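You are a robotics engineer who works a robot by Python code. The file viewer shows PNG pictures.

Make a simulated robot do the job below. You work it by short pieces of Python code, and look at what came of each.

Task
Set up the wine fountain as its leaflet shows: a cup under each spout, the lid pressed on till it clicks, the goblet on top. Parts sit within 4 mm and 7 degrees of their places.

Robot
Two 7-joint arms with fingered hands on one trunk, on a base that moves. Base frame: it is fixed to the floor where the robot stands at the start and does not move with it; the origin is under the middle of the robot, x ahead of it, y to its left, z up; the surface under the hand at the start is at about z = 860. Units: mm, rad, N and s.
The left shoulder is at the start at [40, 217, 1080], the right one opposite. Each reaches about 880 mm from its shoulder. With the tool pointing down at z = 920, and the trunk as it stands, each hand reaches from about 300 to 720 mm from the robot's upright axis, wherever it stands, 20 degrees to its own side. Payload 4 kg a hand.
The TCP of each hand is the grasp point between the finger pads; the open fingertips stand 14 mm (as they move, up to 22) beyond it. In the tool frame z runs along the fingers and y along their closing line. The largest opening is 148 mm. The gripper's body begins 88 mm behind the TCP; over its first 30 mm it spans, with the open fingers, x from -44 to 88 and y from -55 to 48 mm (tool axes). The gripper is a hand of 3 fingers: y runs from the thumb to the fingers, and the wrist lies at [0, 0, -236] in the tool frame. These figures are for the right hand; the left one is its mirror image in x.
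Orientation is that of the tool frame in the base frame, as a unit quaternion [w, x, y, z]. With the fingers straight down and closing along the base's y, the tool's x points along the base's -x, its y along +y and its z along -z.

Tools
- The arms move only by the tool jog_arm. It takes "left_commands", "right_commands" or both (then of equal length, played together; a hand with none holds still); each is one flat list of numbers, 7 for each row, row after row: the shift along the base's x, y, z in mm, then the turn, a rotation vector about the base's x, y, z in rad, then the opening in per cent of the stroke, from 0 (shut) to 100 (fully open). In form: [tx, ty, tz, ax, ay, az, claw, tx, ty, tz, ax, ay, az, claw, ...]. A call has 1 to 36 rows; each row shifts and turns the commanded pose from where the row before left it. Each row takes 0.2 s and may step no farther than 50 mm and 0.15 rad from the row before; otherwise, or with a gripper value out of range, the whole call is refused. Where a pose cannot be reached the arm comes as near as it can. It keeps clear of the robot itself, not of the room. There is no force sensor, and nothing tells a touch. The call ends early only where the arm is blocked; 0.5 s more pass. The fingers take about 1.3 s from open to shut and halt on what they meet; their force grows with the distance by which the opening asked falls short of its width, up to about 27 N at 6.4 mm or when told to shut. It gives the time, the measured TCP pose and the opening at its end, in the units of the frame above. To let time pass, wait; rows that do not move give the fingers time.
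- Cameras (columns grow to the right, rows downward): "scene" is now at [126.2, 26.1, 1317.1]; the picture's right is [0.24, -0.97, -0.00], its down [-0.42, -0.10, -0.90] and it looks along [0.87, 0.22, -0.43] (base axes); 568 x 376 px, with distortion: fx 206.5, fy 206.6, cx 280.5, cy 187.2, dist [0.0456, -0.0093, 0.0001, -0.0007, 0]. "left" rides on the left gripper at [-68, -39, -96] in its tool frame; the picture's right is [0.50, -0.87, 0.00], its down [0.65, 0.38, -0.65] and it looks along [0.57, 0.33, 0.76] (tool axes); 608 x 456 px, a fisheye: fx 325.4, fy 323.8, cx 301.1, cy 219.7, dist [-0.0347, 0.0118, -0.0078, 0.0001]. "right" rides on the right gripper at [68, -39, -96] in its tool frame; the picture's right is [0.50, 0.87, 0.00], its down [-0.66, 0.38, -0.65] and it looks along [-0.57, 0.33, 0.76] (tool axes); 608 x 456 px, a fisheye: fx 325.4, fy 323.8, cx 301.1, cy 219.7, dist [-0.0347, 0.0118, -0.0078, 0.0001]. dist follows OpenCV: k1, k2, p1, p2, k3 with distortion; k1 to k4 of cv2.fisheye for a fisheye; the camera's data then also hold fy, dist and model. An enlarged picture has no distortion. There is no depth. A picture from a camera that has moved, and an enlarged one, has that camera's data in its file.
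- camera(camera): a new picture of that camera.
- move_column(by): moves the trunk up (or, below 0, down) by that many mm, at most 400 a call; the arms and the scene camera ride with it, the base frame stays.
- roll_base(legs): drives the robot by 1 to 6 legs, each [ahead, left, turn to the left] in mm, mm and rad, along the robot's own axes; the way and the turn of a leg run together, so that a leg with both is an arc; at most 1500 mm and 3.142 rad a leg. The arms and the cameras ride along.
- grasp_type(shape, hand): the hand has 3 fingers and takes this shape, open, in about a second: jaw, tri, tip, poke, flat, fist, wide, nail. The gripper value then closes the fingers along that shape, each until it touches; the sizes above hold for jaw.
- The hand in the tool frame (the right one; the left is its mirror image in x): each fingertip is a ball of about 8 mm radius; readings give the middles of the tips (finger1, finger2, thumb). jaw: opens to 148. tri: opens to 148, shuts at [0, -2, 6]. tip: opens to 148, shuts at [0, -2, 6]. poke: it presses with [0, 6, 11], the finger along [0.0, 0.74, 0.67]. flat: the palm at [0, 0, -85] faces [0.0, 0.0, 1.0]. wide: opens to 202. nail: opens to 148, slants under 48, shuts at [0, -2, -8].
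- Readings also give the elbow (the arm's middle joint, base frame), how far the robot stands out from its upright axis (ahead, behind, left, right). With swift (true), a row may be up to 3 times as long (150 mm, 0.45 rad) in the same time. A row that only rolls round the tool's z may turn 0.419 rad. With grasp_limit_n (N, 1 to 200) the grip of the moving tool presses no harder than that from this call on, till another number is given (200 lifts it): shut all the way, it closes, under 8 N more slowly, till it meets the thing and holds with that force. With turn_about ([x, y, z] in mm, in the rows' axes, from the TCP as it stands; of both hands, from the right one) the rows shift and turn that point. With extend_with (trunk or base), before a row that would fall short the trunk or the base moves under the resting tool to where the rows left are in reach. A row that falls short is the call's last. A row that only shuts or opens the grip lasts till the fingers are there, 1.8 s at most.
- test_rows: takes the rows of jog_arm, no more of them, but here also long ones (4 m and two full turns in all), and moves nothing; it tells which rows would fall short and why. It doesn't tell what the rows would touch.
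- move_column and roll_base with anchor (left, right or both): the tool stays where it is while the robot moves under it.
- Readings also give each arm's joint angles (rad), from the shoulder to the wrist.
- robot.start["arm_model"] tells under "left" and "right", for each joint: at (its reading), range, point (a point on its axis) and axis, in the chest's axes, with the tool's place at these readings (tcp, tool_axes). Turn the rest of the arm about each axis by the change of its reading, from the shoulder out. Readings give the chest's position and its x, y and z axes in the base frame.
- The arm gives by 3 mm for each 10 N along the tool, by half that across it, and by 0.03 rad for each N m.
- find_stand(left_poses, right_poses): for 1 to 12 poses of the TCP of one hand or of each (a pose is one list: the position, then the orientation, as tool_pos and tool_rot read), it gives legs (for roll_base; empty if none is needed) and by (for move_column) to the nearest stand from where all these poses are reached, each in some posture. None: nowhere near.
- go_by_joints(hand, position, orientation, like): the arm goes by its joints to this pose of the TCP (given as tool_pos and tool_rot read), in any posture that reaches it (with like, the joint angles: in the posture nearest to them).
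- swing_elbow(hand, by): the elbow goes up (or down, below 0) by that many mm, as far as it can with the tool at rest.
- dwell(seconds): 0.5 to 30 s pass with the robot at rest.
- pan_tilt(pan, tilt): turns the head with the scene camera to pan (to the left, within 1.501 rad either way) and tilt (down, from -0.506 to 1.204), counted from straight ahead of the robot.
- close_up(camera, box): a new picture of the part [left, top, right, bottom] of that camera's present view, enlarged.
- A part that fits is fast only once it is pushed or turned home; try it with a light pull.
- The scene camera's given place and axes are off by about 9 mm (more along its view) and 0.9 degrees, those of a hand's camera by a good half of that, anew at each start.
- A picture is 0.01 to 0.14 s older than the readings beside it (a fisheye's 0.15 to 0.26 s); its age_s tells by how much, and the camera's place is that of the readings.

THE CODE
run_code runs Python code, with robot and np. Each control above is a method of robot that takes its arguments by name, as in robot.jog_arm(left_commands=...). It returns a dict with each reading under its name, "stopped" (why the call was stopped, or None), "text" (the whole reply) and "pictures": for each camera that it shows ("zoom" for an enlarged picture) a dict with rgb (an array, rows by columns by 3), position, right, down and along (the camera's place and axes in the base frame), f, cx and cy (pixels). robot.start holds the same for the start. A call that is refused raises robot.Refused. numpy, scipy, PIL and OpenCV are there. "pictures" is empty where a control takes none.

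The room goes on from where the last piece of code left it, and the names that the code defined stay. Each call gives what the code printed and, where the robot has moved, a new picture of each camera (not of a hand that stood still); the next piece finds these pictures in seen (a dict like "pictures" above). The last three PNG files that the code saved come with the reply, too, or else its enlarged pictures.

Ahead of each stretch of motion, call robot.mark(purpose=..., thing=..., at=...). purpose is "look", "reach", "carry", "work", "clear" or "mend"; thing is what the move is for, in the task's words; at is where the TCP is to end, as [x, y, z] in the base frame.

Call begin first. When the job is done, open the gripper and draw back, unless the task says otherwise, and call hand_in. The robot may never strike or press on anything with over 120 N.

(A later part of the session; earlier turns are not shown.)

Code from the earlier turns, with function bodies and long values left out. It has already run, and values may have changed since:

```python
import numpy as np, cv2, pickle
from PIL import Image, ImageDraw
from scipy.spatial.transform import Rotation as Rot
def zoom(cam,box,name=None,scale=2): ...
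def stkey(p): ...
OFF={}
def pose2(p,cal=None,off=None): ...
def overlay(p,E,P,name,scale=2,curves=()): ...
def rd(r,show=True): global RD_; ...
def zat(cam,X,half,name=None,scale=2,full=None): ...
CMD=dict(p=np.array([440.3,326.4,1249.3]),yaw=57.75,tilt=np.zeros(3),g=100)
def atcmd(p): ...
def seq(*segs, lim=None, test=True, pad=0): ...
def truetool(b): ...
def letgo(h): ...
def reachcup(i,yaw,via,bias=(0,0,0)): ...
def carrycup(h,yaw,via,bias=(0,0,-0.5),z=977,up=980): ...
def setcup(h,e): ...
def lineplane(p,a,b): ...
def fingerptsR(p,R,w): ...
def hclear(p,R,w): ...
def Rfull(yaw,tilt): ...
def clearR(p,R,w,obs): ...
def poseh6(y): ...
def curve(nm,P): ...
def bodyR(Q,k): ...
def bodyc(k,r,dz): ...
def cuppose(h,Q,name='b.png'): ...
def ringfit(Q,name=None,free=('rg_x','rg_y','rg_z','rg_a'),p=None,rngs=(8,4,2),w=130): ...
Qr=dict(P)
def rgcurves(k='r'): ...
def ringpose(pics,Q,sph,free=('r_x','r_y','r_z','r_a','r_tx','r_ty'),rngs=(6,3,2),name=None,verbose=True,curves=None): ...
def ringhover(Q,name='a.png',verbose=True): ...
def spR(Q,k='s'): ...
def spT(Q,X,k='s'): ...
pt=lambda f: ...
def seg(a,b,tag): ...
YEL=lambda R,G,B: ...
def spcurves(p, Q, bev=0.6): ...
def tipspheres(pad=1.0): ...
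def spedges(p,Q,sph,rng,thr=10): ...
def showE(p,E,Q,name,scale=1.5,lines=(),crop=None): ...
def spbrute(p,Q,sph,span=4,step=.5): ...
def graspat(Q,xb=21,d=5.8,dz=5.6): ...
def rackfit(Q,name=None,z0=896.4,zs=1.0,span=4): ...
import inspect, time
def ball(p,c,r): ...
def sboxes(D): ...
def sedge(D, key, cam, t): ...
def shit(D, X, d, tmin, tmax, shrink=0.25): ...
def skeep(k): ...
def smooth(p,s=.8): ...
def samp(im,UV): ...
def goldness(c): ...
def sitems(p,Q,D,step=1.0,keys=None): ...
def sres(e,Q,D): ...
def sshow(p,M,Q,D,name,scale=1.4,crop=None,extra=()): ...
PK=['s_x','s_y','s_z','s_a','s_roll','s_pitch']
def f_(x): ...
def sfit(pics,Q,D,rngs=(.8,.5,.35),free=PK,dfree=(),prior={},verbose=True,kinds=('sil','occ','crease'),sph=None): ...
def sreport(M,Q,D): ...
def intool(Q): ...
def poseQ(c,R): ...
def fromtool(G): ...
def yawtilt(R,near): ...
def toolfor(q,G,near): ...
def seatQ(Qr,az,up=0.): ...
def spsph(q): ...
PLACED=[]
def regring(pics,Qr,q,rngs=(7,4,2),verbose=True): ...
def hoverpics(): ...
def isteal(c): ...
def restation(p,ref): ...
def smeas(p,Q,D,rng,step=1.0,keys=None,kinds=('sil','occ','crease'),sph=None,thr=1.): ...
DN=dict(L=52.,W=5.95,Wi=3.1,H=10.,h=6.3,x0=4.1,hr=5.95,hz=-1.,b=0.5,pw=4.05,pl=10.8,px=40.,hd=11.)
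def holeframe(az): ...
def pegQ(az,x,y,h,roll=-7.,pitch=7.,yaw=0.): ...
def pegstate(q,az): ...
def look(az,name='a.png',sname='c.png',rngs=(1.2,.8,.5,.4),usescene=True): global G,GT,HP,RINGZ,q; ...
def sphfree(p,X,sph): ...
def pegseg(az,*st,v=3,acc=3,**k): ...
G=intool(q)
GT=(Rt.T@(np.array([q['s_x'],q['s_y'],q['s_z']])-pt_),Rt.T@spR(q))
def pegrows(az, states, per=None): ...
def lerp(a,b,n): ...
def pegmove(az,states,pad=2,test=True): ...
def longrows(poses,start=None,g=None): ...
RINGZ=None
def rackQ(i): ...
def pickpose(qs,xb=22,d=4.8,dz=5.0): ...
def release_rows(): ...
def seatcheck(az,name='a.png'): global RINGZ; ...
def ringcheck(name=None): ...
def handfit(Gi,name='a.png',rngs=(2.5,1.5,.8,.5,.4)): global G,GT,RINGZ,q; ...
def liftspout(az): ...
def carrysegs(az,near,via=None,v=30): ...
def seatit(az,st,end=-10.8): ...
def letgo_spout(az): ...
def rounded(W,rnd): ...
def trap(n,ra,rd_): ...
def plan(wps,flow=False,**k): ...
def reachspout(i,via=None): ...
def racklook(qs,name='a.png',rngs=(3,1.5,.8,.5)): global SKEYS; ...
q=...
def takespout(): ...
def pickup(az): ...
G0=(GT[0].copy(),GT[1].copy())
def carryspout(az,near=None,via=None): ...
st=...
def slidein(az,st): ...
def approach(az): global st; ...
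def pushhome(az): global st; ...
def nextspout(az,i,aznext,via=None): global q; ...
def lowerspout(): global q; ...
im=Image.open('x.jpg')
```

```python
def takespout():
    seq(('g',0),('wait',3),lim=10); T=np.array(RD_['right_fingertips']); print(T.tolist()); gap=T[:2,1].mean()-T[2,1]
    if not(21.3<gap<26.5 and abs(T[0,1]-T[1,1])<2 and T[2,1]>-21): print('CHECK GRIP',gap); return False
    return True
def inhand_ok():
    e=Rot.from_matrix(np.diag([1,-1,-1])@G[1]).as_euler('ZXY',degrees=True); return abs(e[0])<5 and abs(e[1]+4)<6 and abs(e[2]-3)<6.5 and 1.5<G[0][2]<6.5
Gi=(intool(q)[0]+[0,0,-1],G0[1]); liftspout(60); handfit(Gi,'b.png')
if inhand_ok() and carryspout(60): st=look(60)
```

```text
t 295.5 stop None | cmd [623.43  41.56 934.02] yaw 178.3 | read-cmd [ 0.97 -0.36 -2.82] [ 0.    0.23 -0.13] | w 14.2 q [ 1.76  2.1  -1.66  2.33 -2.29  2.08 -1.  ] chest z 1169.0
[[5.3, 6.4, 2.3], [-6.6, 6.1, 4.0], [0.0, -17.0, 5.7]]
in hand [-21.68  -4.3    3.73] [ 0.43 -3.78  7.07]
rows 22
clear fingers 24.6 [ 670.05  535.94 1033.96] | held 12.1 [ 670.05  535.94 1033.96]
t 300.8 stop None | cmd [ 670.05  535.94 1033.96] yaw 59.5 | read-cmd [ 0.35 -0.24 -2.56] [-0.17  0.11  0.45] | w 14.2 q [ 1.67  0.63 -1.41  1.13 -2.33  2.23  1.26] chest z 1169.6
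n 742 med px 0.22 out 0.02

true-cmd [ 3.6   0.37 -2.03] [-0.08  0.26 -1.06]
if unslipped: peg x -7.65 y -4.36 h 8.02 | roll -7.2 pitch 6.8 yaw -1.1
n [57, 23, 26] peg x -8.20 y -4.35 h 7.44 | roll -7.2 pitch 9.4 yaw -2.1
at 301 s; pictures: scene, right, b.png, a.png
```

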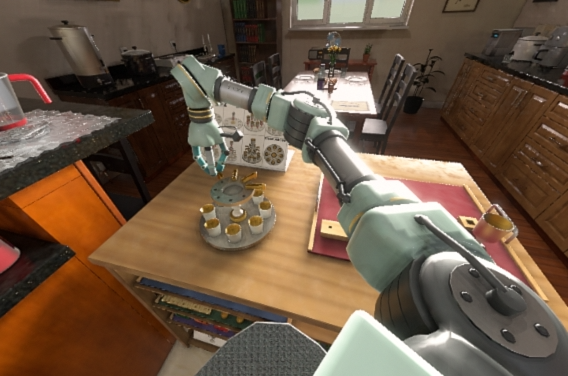

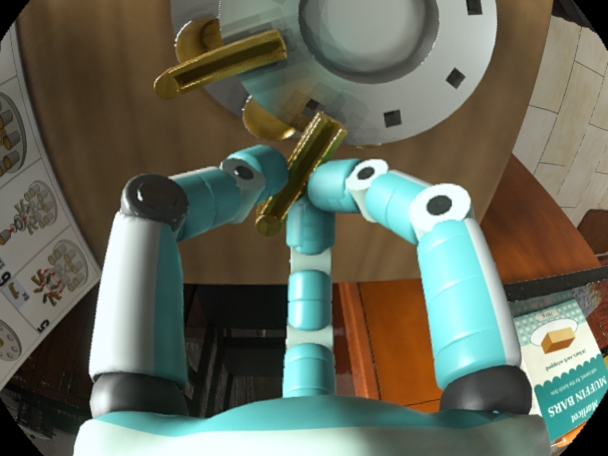

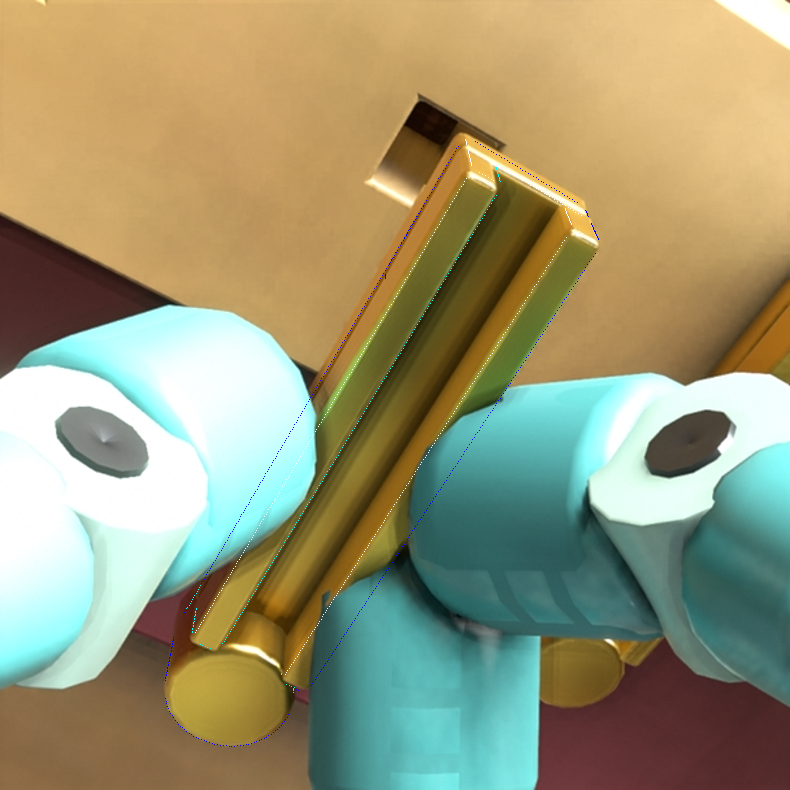

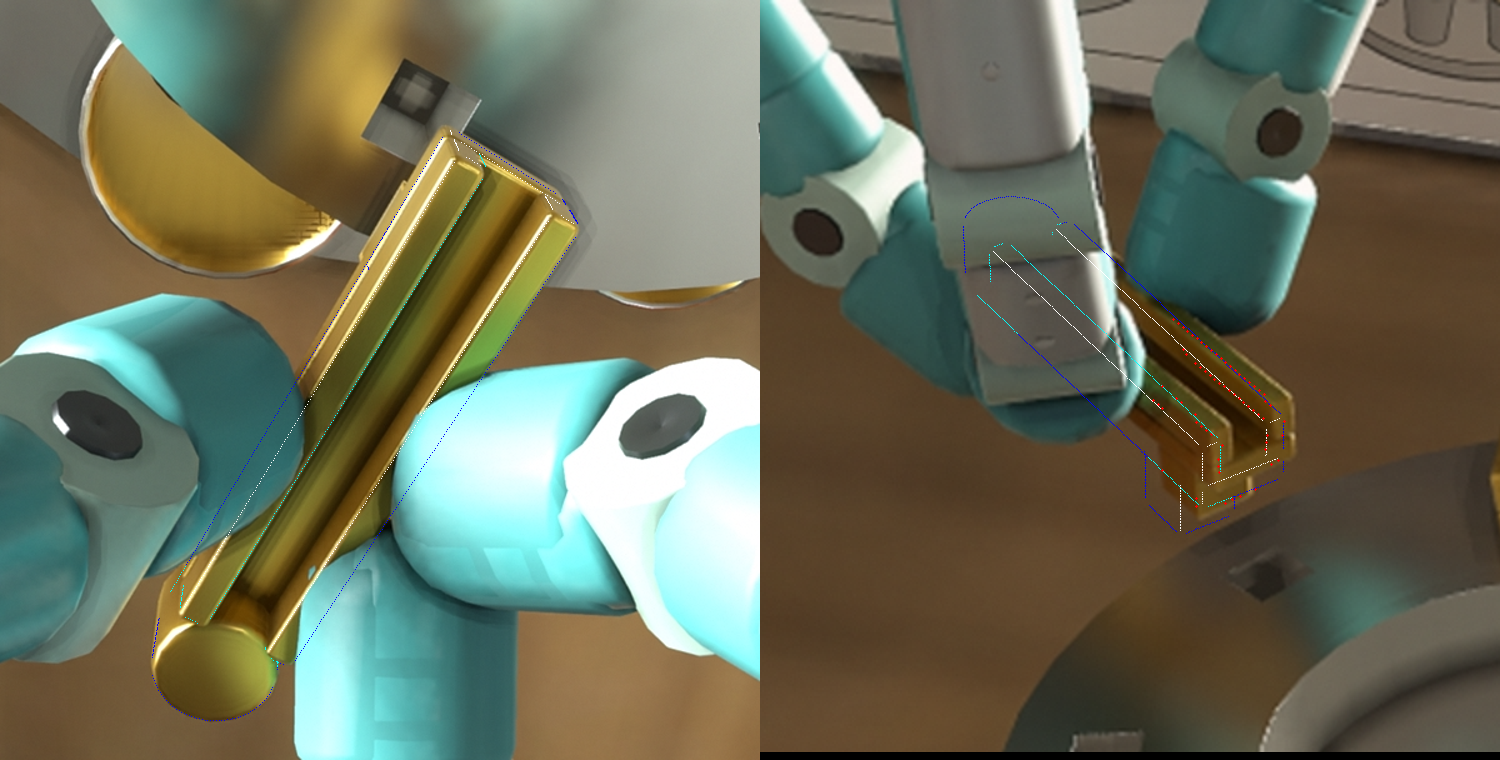

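```python
def fitscore(pics,q,sph):
    sc=0
    for p in pics:
        for e in smeas(p,q,DN,.45,sph=sph):
            r=np.abs(sres(e,q,DN))/e['ppm']; sc+={'sil':1,'occ':.6,'crease':.25}[e['kind']]*np.exp(-(r/(.12 if p['cam']=='right' else .22))**2/2).sum()
    return sc
def robustfit(pics,q,sph,starts=((0,0),(0,-4),(3,-4),(3,0),(0,3),(-3,0),(-3,-3)),rngs=(1.5,.9,.5)):
    res=[]; C=pose2(pics[0])[1]
    for dr,dp in starts:
        R=spR(q)@Rot.from_euler('XY',[dr,dp],degrees=True).as_matrix(); c=spT(q,[26,0,-3]); qq=poseQ(c-R@[26,0,-3],R)
        try:
            sfit([p for p in pics if p['cam']=='right'],qq,DN,rngs=(1.2,),free=PK[:4],sph=sph,verbose=False); sfit(pics,qq,DN,rngs=rngs,sph=sph,verbose=False); res.append((fitscore(pics,qq,sph),qq))
        except Exception as e: pass
    res.sort(key=lambda r:-r[0]); print('scores',[round(r[0]) for r in res],end=' '); return res[0][1]
def look(az,name='a.png',multi=False):
    global G,GT,q,HP,RINGZ
    w=atcmd(zoom('right',[200,0,520,190])); n1=atcmd(zoom('right',[280,85,370,175])); n2=atcmd(zoom('right',[240,165,320,245])); n=atcmd(zoom('right',[235,90,375,245]))
    q=fromtool(G); PLACED.append(q)
    try: Qn=ringcheck()
    finally: PLACED.pop()
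    Qr.update({k:Qn[k] for k in('r_x','r_y','r_a','r_tx','r_ty')})
    s=zat('scene',[641,470,1000],52); s2=zat('scene',spT(q,[28,0,-8]),24); HP=dict(w=w,n1=n1,n2=n2,n=n,s=s,s2=s2)
    OFF[stkey(w)]=np.r_[0,0,0,np.array(RD_['right_tool_pos'])-CMD['p']]
    HP['E']=regring([w,s],Qr,q,verbose=False); pt_,Rt=truetool(w); print('true-cmd',pt_-CMD['p'],np.degrees(Rot.from_matrix(Rt@CMD['R'].T).as_rotvec()))
    q=poseQ(pt_+Rt@GT[0],Rt@GT[1]); print('if unslipped:',end=' '); pegstate(q,az)
    sph=np.concatenate([tipspheres(1.5)]+[spsph(x) for x in PLACED]); RINGZ=Qr['r_z']
    if multi: q=robustfit([n1,n2,s2],q,sph)
    M=sfit([n1,n2,s2],q,DN,rngs=(.5,.4) if multi else (1.,.7,.5,.4),sph=sph,verbose=False); HP['M']=M; print('n',[sum(len(e['t']) for e in M if e['p'] is p and e['kind']=='sil') for p in(n1,n2,s2)],'score %d'%fitscore([n1,n2,s2],q,sph),end=' '); st=pegstate(q,az)
    G=intool(q); GT=(Rt.T@(np.array([q['s_x'],q['s_y'],q['s_z']])-pt_),Rt.T@spR(q))
    im=Image.new('RGB',(1200,608)); im.paste(sshow(n,[],q,DN,None,1.),(0,0)); im.paste(sshow(s2,M,q,DN,None,1.6,crop=(160,0,752,602)),(608,0)); im.save(name)
    return st
t0=time.time(); st=look(60,multi=True); print(time.time()-t0)
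```

```text
ring [641.02 470.21 993.9 ] [196.4   -0.07  -0.21]
true-cmd [ 1.55  1.09 -1.91] [-0.12 -0.06  0.4 ]
if unslipped: peg x -8.18 y -4.28 h 7.50 | roll -7.3 pitch 9.5 yaw -2.2
scores [159, 159, 159, 159, 108, 107, 95] n [59, 19, 52] score 159 peg x -6.39 y -2.23 h 10.41 | roll -4.2 pitch 6.7 yaw -1.7
114.35610771179199
at 301 s; pictures: a.png
```

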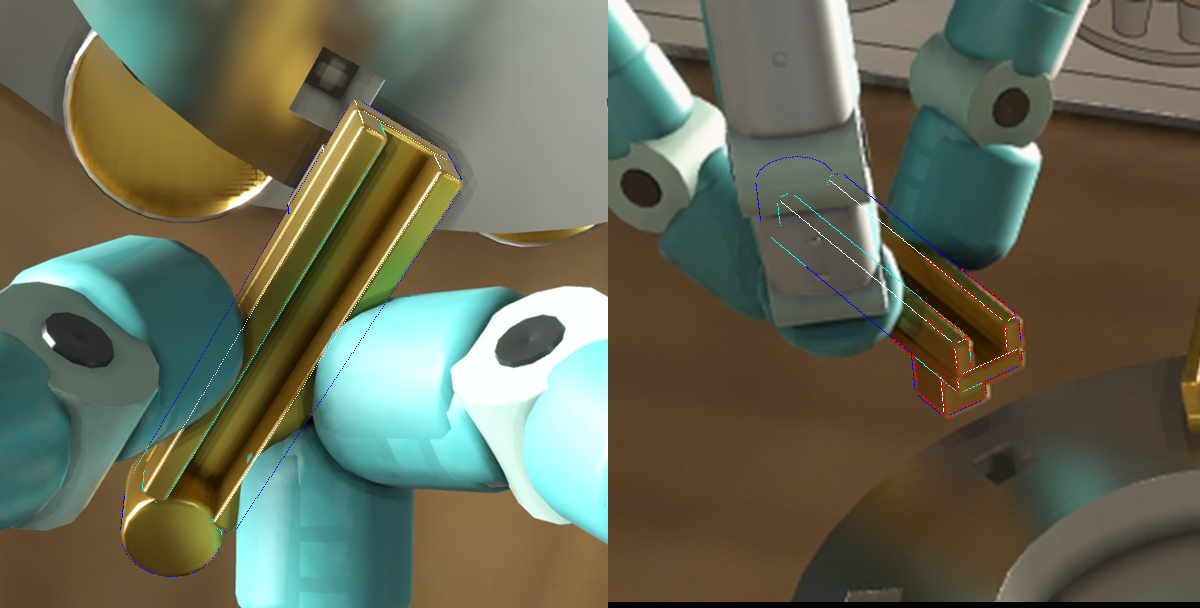

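```python
sreport([e for e in HP['M'] if e['kind']=='sil'],q,DN)
sshow(HP['s2'],HP['M'],q,DN,'a.png',3.5,crop=(900,450,1500,1150)); overlay(HP['s'],[e for e in HP['E'] if e[0] is HP['s']],Qr,'b.png',1.7); print(OFF[stkey(HP['s'])],stkey(HP['s'])==stkey(HP['s2']))
qq=dict(q); sfit([HP['n1'],HP['n2']],qq,DN,rngs=(.6,.5,.4),sph=tipspheres(1.5),verbose=False); pegstate(qq,60)
```

```text
right ('base', 0, 1, -1) sil 21 -0.01 +- 0.14
right ('base', 1, 1, -1) sil 10 -0.01 +- 0.01
right ('base', 2, 1, -1) sil 3 0.05 +- 0.00
right ('rm', 0, -1, 1) sil 10 0.01 +- 0.00
right ('rm', 2, 1, -1) sil 5 -0.02 +- 0.13
right ('peg', 0, 1, -1) sil 7 0.12 +- 0.01
right ('peg', 2, -1, 1) sil 3 -0.10 +- 0.15
right ('head',) sil 11 0.01 +- 0.09
right ('hside', 1) sil 8 -0.01 +- 0.01
scene ('base', 0, -1, -1) sil 5 -0.10 +- 0.01
scene ('base', 1, 1, -1) sil 4 -0.30 +- 0.06
scene ('base', 2, 1, 1) sil 3 0.24 +- 0.30
scene ('rp', 0, 1, 1) sil 14 0.01 +- 0.03
scene ('rp', 2, 1, 1) sil 4 -0.16 +- 0.26
scene ('peg', 0, -1, -1) sil 7 0.29 +- 0.03
scene ('peg', 1, 1, -1) sil 7 0.17 +- 0.22
scene ('peg', 2, -1, -1) sil 5 0.34 +- 0.07
scene ('peg', 2, 1, 1) sil 3 0.15 +- 0.05
[-0.   -0.    0.   -0.43  0.75 -1.51] True
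peg x -6.54 y -2.34 h 10.14 | roll -4.3 pitch 6.9 yaw -1.7
at 301 s; pictures: a.png, b.png
```

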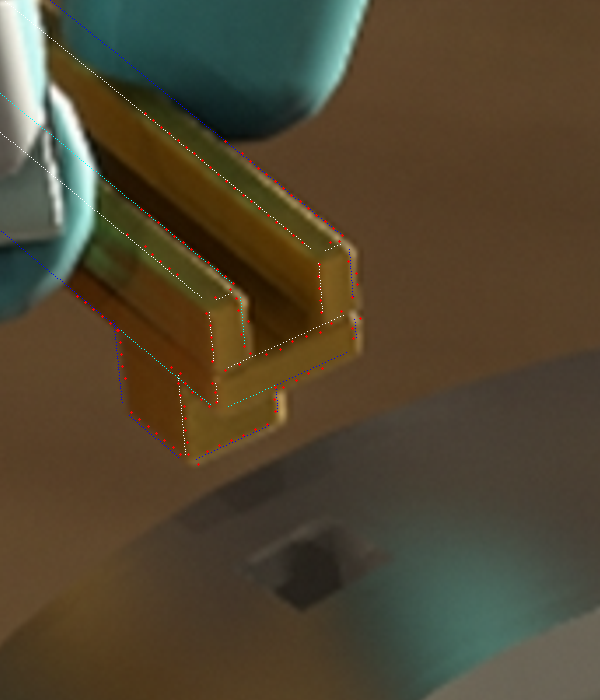

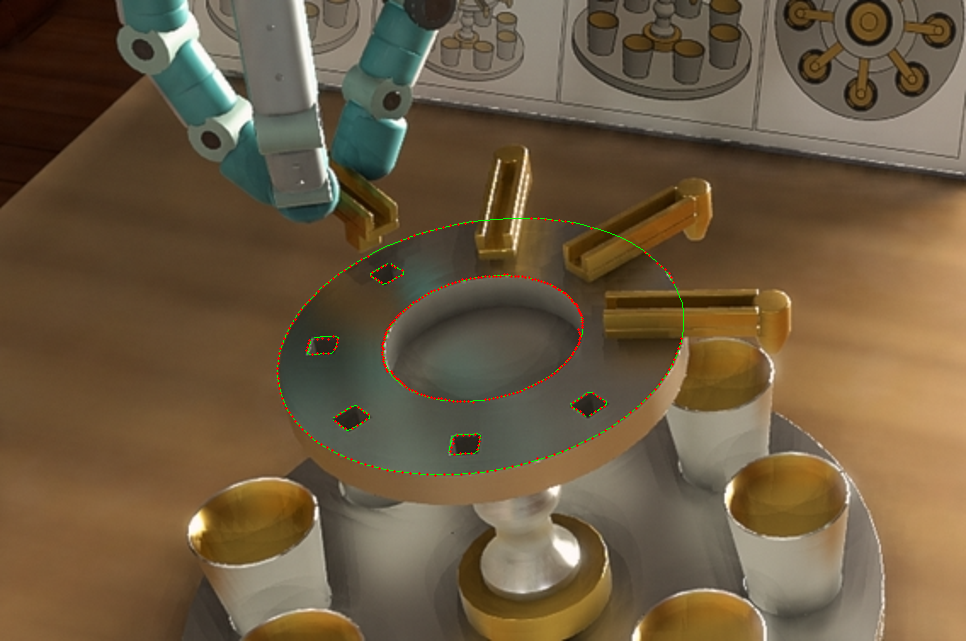

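```python
def approach(az):
    global st
    pegmove(az,lerp(st,[-2.3,-2.1,1.7,-7,7,0],4),pad=3); st=look(az,'b.png')
    if -4.2<st[0]<-.6 and -4.2<st[1]<-.6 and -.3<st[2]<3.8 and abs(st[3]+7)<2 and abs(st[4]-7)<2: slidein(az,st); st=look(az)
    else: print('STOPPED above the hole')
approach(60)
```

```text
t 302.4 stop None | cmd [ 668.99  531.55 1025.72] yaw 61.1 | read-cmd [-1.09  0.45 -3.32] [-0.44  0.02  0.06] | w 14.1 q [ 1.63  0.66 -1.37  1.16 -2.3   2.2   1.26] chest z 1169.6
ring [640.97 470.15 993.95] [196.45  -0.08  -0.23]
true-cmd [ 1.66  1.1  -2.36] [-0.15 -0.06  0.13]
if unslipped: peg x -2.37 y -1.87 h 1.29 | roll -7.0 pitch 7.0 yaw -0.3
n [58, 20, 57] score 153 peg x -2.66 y -1.98 h 0.77 | roll -6.7 pitch 7.5 yaw -0.5
t 303.9 stop None | cmd [ 669.79  528.03 1022.11] yaw 61.7 | read-cmd [ 0.31  0.87 -0.51] [-0.13 -0.06 -0.04] | w 13.6 q [ 1.63  0.66 -1.38  1.16 -2.3   2.21  1.24] chest z 1169.6
ring [641.1  469.74 993.94] [196.28   0.12  -0.11]
true-cmd [ 0.83  1.46 -1.47] [ 0.16 -0.1  -0.02]
if unslipped: peg x 0.17 y -0.80 h -1.78 | roll -6.4 pitch 6.7 yaw 0.0
n [47, 19, 43] score 147 peg x 0.55 y -1.09 h -1.13 | roll -7.3 pitch 5.2 yaw -0.4
at 304 s; pictures: scene, right, b.png, a.png
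```

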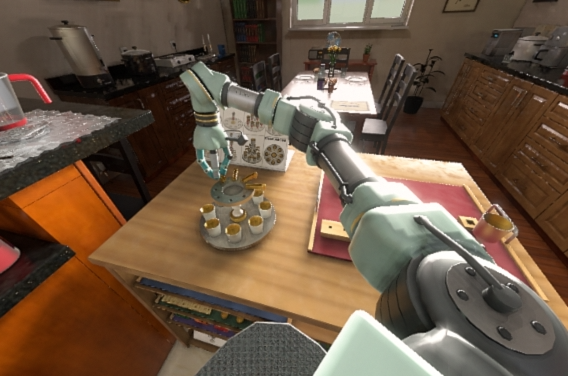

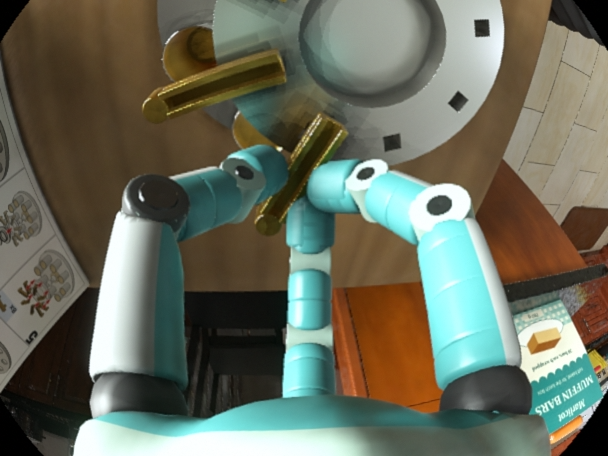

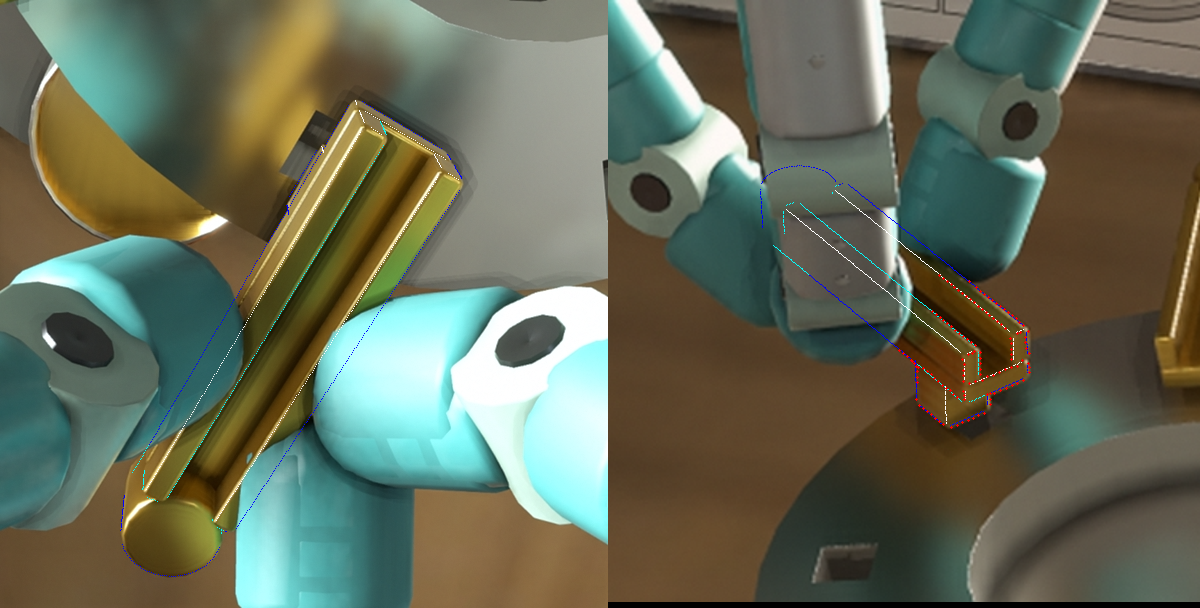

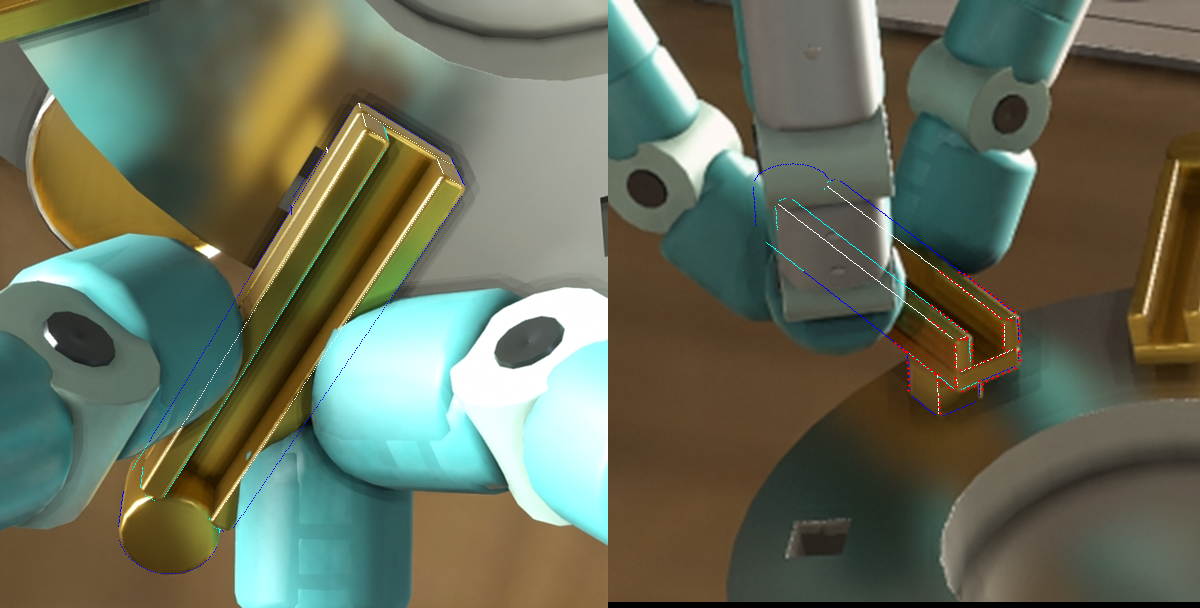

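```python
m0=[.3,-.1,-1.2,-7,5.5,0]; m1=[.3,.6,-2.2,-6.5,5.5,0]
pegmove(60,[m0,m1],pad=3); st=look(60)
```

```text
t 305.3 stop None | cmd [ 670.88  527.56 1021.05] yaw 62.1 | read-cmd [ 0.12  0.64 -2.65] [-0.29  0.02  0.07] | w 13.6 q [ 1.64  0.66 -1.39  1.16 -2.31  2.2   1.24] chest z 1169.6
ring [641.35 469.05 993.96] [195.84   0.37  -0.08]
true-cmd [ 0.84  1.95 -2.23] [-0.07 -0.22  0.14]
if unslipped: peg x -0.54 y -0.42 h -3.04 | roll -6.1 pitch 5.1 yaw 0.6
n [49, 20, 40] score 148 peg x 0.46 y -1.12 h -1.34 | roll -7.8 pitch 1.5 yaw -0.4
at 305 s; pictures: scene, a.png
```

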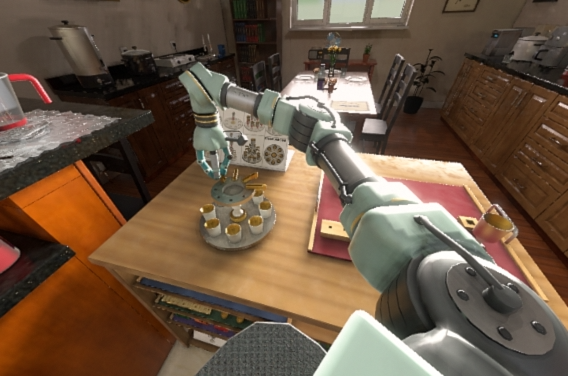

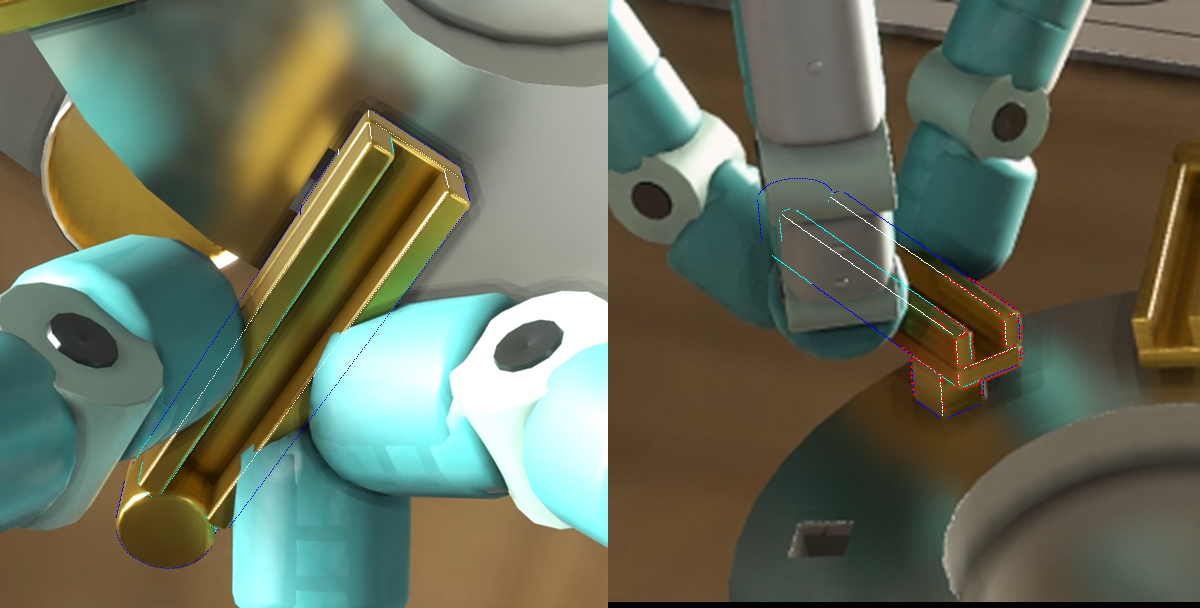

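```python
robot.mark(purpose='mend',thing='spout',at=CMD['p'].tolist())
m0=[0,-1.1,.3,-7.5,3,0]; m1=[-.7,-.3,1.0,-7,5,0]
pegmove(60,[m0,m1],pad=3); st=look(60)
```

```text
t 306.4 stop None | cmd [ 671.    526.85 1024.47] yaw 62.2 | read-cmd [-0.8  -0.25 -3.27] [-0.08  0.11  0.31] | w 14.2 q [ 1.62  0.7  -1.35  1.26 -2.33  2.16  1.3 ] chest z 1169.6
ring [641.18 469.95 993.87] [195.73  -0.09  -0.19]
true-cmd [ 0.67  1.27 -2.49] [0.06 0.05 0.37]
if unslipped: peg x 0.81 y 0.28 h 0.84 | roll -7.6 pitch 5.3 yaw 0.4
n [53, 19, 50] score 164 peg x -0.08 y 0.86 h -0.67 | roll -6.8 pitch 9.0 yaw 1.3
at 306 s; pictures: scene, right, a.png
```

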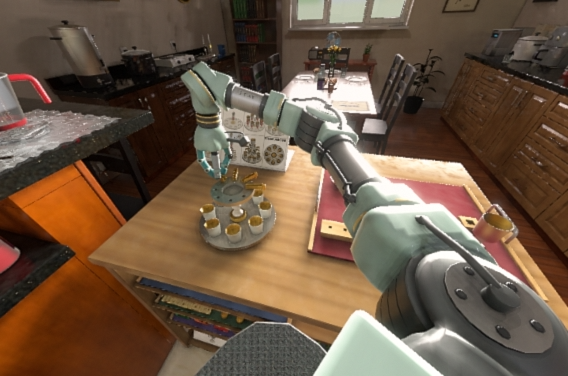

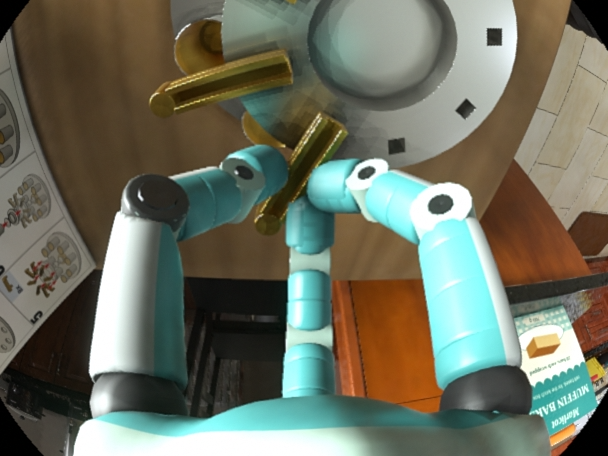

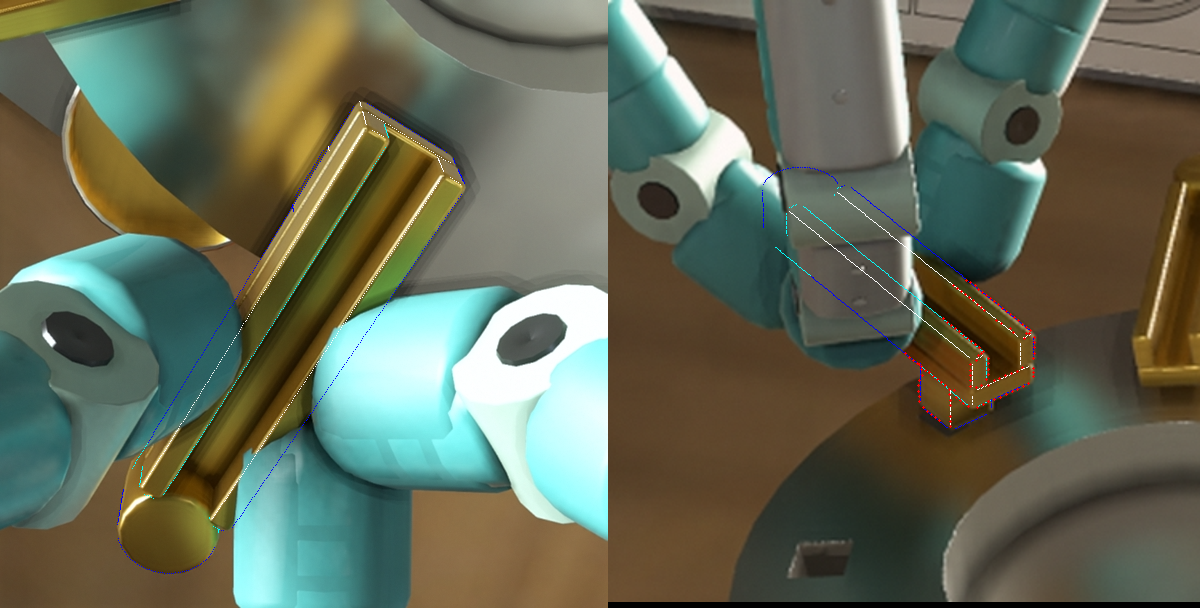

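```python
robot.mark(purpose='carry',thing='spout',at=toolfor(seatQ(Qr,60),G,60)[0].tolist())
m0=[.1,.1,-.7,-6.8,8.5,.7]; m1=[.25,.15,-2.2,-6,7,.3]
pegmove(60,[m0,m1],pad=3); st=look(60)
```

```text
t 308.5 stop None | cmd [ 670.54  527.97 1022.2 ] yaw 61.4 | read-cmd [-0.94  0.23 -3.3 ] [-0.18  0.02  0.3 ] | w 14.8 q [ 1.63  0.67 -1.38  1.22 -2.33  2.19  1.29] chest z 1169.6
ring [641.13 469.63 993.9 ] [195.77   0.03  -0.2 ]
true-cmd [ 0.84  1.27 -2.98] [-0.01 -0.17  0.29]
if unslipped: peg x -0.23 y 0.25 h -2.73 | roll -5.7 pitch 6.9 yaw 0.2
n [51, 20, 41] score 158 peg x 0.15 y 0.33 h -1.75 | roll -5.5 pitch 4.9 yaw 0.3
at 308 s; pictures: scene, a.png
```

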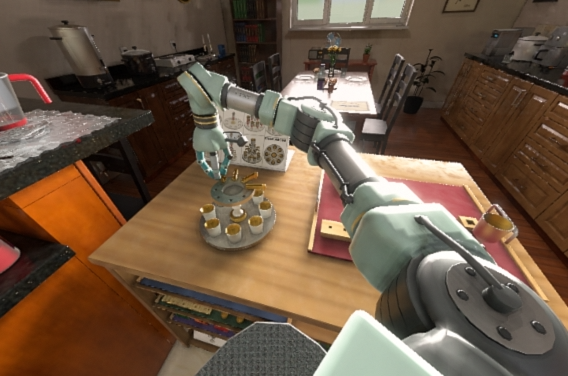

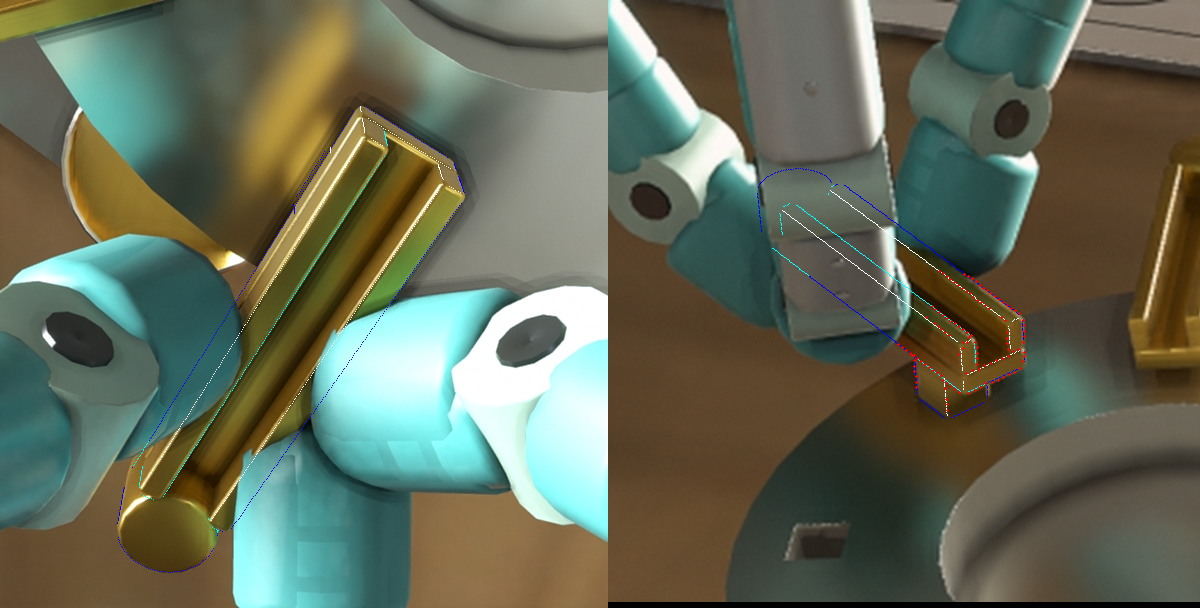

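```python
print(pushhome(60))
```

```text
t 310.1 stop None | cmd [ 669.18  531.51 1016.55] yaw 61.2 | read-cmd [-1.28  0.79 -3.85] [ 0.15 -0.2   0.29] | w 13.2 q [ 1.68  0.59 -1.49  1.12 -2.37  2.25  1.23] chest z 1169.6
ring [641.18 469.84 993.86] [196.22  -0.05  -0.19]
true-cmd [ 0.57  0.82 -3.27] [ 0.19 -0.21  0.31]
if unslipped: peg x 0.39 y 0.14 h -5.23 | roll -0.4 pitch 0.6 yaw -0.5
n [50, 18, 31] score 147 peg x -0.12 y -0.07 h -6.61 | roll -0.3 pitch 3.0 yaw -0.1
STOPPED at the mouth
None
at 310 s; pictures: scene, right, b.png
```

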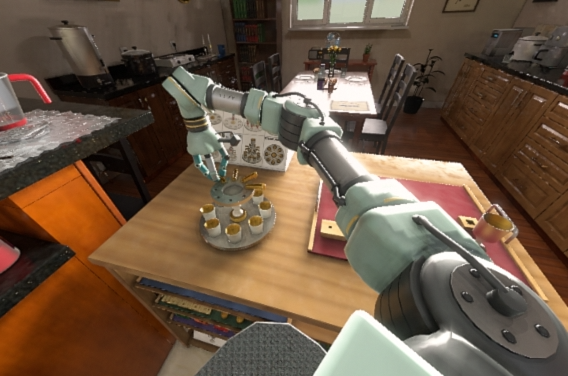

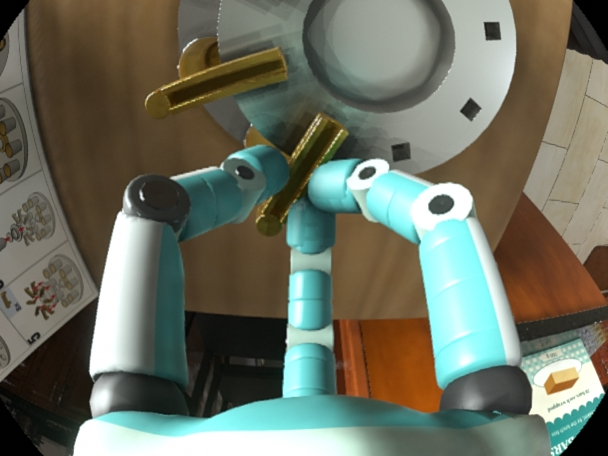

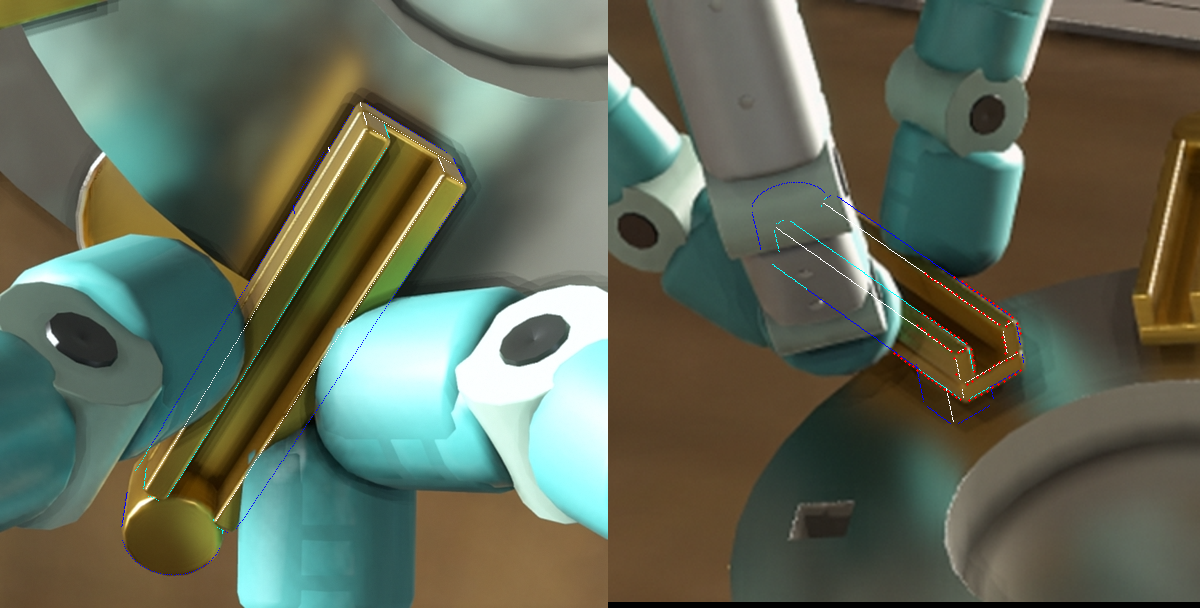

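```python
pegmove(60,[[0,0,-7.3,0,.7,0]]+lerp([0,0,-7.3,0,.7,0],[0,0,-11.1,0,0,0],2),pad=2); st=look(60)
```

```text
t 311.2 stop None | cmd [ 669.76  532.78 1010.84] yaw 61.4 | read-cmd [-0.16  1.52 -3.14] [ 0.09 -0.16  0.11] | w 14.2 q [ 1.69  0.55 -1.54  1.02 -2.35  2.29  1.16] chest z 1169.6
ring [641.47 470.03 993.86] [196.21  -0.12  -0.02]
true-cmd [ 0.96  1.74 -1.89] [ 0.1  -0.03  0.22]
if unslipped: peg x -0.81 y -0.34 h -9.50 | roll 0.0 pitch -0.0 yaw -0.1
n [40, 19, 28] score 138 peg x -0.21 y -0.17 h -9.33 | roll 0.7 pitch -1.5 yaw -0.1
at 311 s; pictures: scene, right, a.png
```

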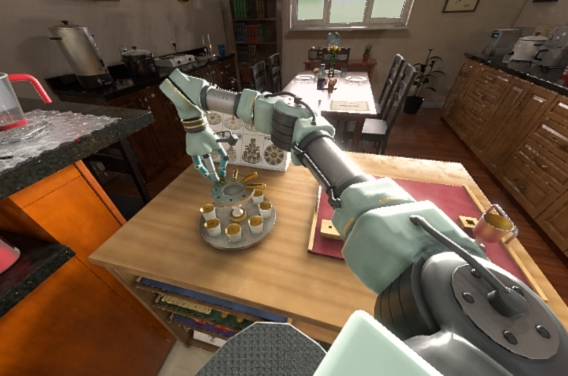

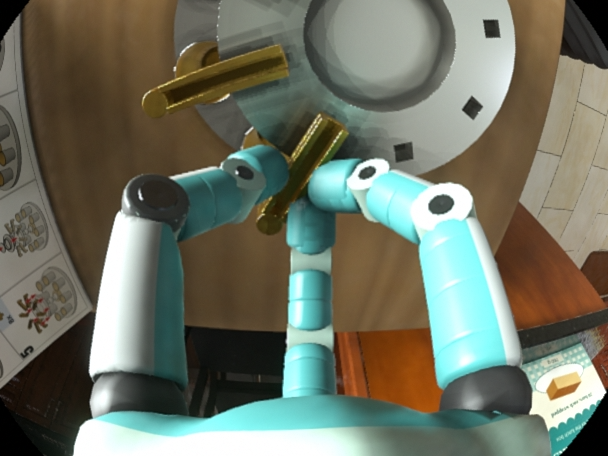

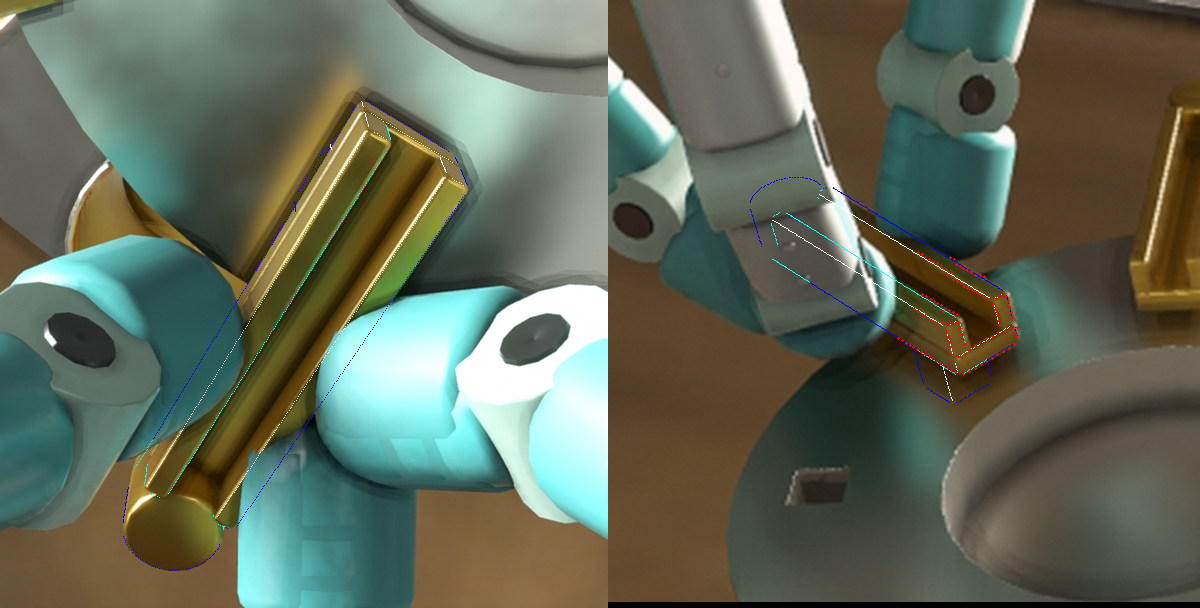

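```python
pegmove(60,[[0,0,-11.2,0,0.2,0]],pad=2); st=look(60)
```

```text
t 311.9 stop None | cmd [ 669.67  531.68 1009.42] yaw 61.5 | read-cmd [ 0.73  0.72 -3.32] [-0.35  0.08  0.2 ] | w 14.2 q [ 1.67  0.57 -1.51  1.07 -2.35  2.26  1.19] chest z 1169.6
ring [641.88 470.15 994.05] [195.94  -0.55   0.71]
true-cmd [ 1.7   1.85 -2.39] [-0.51  0.14 -0.01]
if unslipped: peg x 0.05 y 0.16 h -10.94 | roll 0.6 pitch 0.3 yaw 0.0
n [6, 19, 12] score 88 peg x -0.08 y 0.00 h -10.35 | roll -0.2 pitch 0.3 yaw 0.1
at 312 s; pictures: scene, a.png
```

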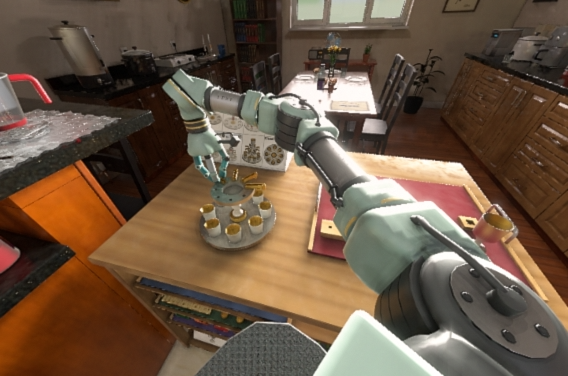

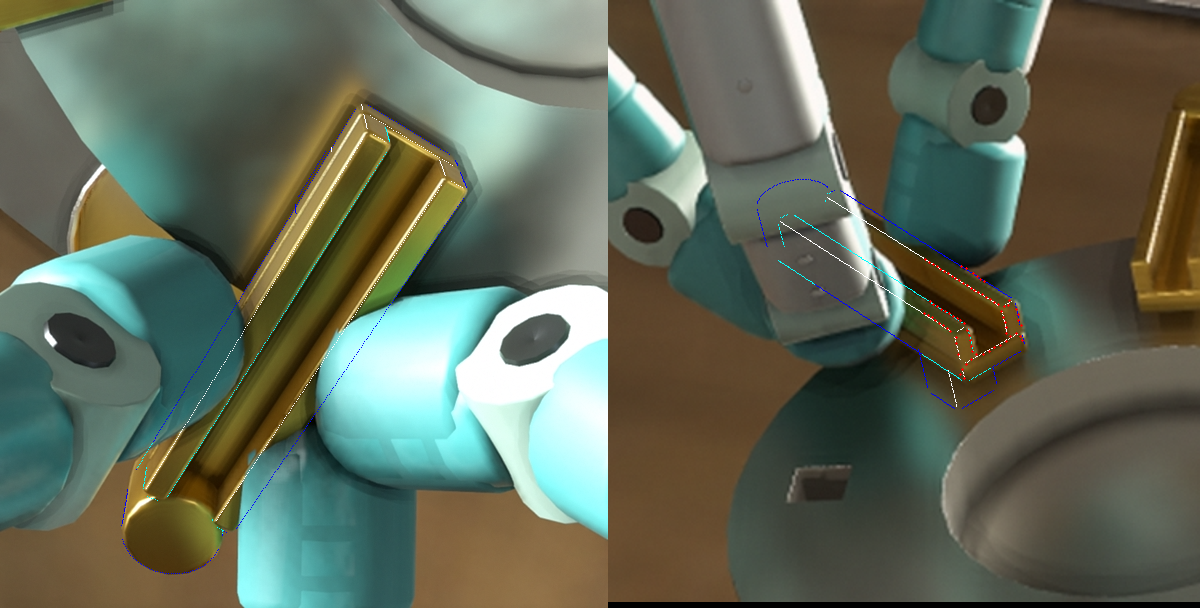

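```python
def slidein(az,st):
    m1=[max(st[0],min(-.7,st[0]+1.2)),max(st[1],min(-.5,st[1]+1.3)),-.8,-7,7,0]; m2=[.35,.6,-1.2,-7,7,0]; m3=[.45,.65,-2.3,-6.3,6.3,0]
    pegmove(az,lerp(st,m1,2)+[m2,m3],pad=3)
def seatcheck(az,name='a.png'):
    global RINGZ; RINGZ=Qr['r_z']
    Qn=ringcheck(); Qr.update({k:Qn[k] for k in('r_x','r_y','r_a','r_tx','r_ty')})
    w=atcmd(zoom('right',[200,0,520,190])); qs=seatQ(Qr,az); OFF[stkey(w)]=np.r_[0,0,0,np.array(RD_['right_tool_pos'])-CMD['p']]
    n=atcmd(zoom('right',[235,80,375,220])); s=zat('scene',[641,470,1000],52); s2=zat('scene',spT(qs,[28,0,-8]),24); sph=np.concatenate([tipspheres(1.5)]+[spsph(x) for x in PLACED[:-1]])
    regring([w,s],Qr,qs,verbose=False); qs=robustfit([n,s2],qs,sph,starts=((0,0),(0,-2.5)),rngs=(1.,.7,.5))
    im=Image.new('RGB',(1200,608)); im.paste(sshow(n,[],qs,DN,None,1.),(0,0)); im.paste(sshow(s2,[],qs,DN,None,1.6,crop=(160,0,752,602)),(608,0)); im.save(name); return qs
def handfit(Gi,name='a.png'):
    global RINGZ,G,GT,q; RINGZ=None
    n=atcmd(zoom('right',[235,90,375,245])); OFF.pop(stkey(n),None); sph=tipspheres(1.5); q=fromtool(Gi)
    sfit([n],q,DN,rngs=(2.5,1.5),free=('s_x','s_y','s_a'),kinds=('sil',),sph=sph,verbose=False)
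    q=robustfit([n],q,sph,starts=((0,0),(2,-3),(-2,2)),rngs=(1.,.7,.45)); G=intool(q); GT=G
    print('in hand',G[0],Rot.from_matrix(np.diag([1,-1,-1])@G[1]).as_euler('ZXY',degrees=True)); sshow(n,[],q,DN,name,1.)
G0=(G0[0],np.diag([1,-1,-1.])@Rot.from_euler('ZXY',[0,-2.5,3.],degrees=True).as_matrix())
nextspout(60,4,105)
```

```text
t 314.3 stop None | cmd [ 669.67  531.68 1031.42] yaw 61.5 | read-cmd [-0.17  2.12 -2.62] [-0.26  0.13  0.1 ] | w 37.5 q [ 1.72  0.56 -1.54  1.05 -2.34  2.3   1.16] chest z 1169.6
ring [641.19 469.92 993.88] [195.7   -0.07  -0.17]
scores [169, 160] peg x 0.11 y 0.23 h -10.43 | roll 0.3 pitch -2.6 yaw -0.1
rows 22
clear fingers 13.1 [ 667.33  501.39 1032.07] | held 99.0 None
t 320.2 stop None | cmd [621.65   0.06 908.9 ] yaw 178.3 | read-cmd [ 0.45  0.84 -3.7 ] [-0.23  0.12  0.1 ] | w 37.5 q [ 1.81  2.23 -1.76  2.3  -2.37  2.06 -1.15] chest z 1170.4
n 324 s_x 600.29(0.03) s_y 3.82(0.02) s_z 902.63(0.06) s_a -1.69(0.04)
head in tool [-21.46  -3.12   6.27]
[-0.02 -2.07 -1.67]
t 321.0 stop None | cmd [621.63  -2.01 907.23] yaw 178.3 | read-cmd [ 0.07  1.11 -3.53] [-0.23  0.12  0.1 ] | w 31.5 q [ 1.81  2.24 -1.76  2.3  -2.37  2.05 -1.15] chest z 1170.4
n 324 s_x 601.01(0.03) s_y 3.03(0.02) s_z 901.21(0.06) s_a -1.81(0.03)
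head in tool [-20.76  -4.43   6.02]
STOPPED
at 321 s; pictures: scene, right, 966_zoom.png, 969_zoom.png, 972_zoom.png
```

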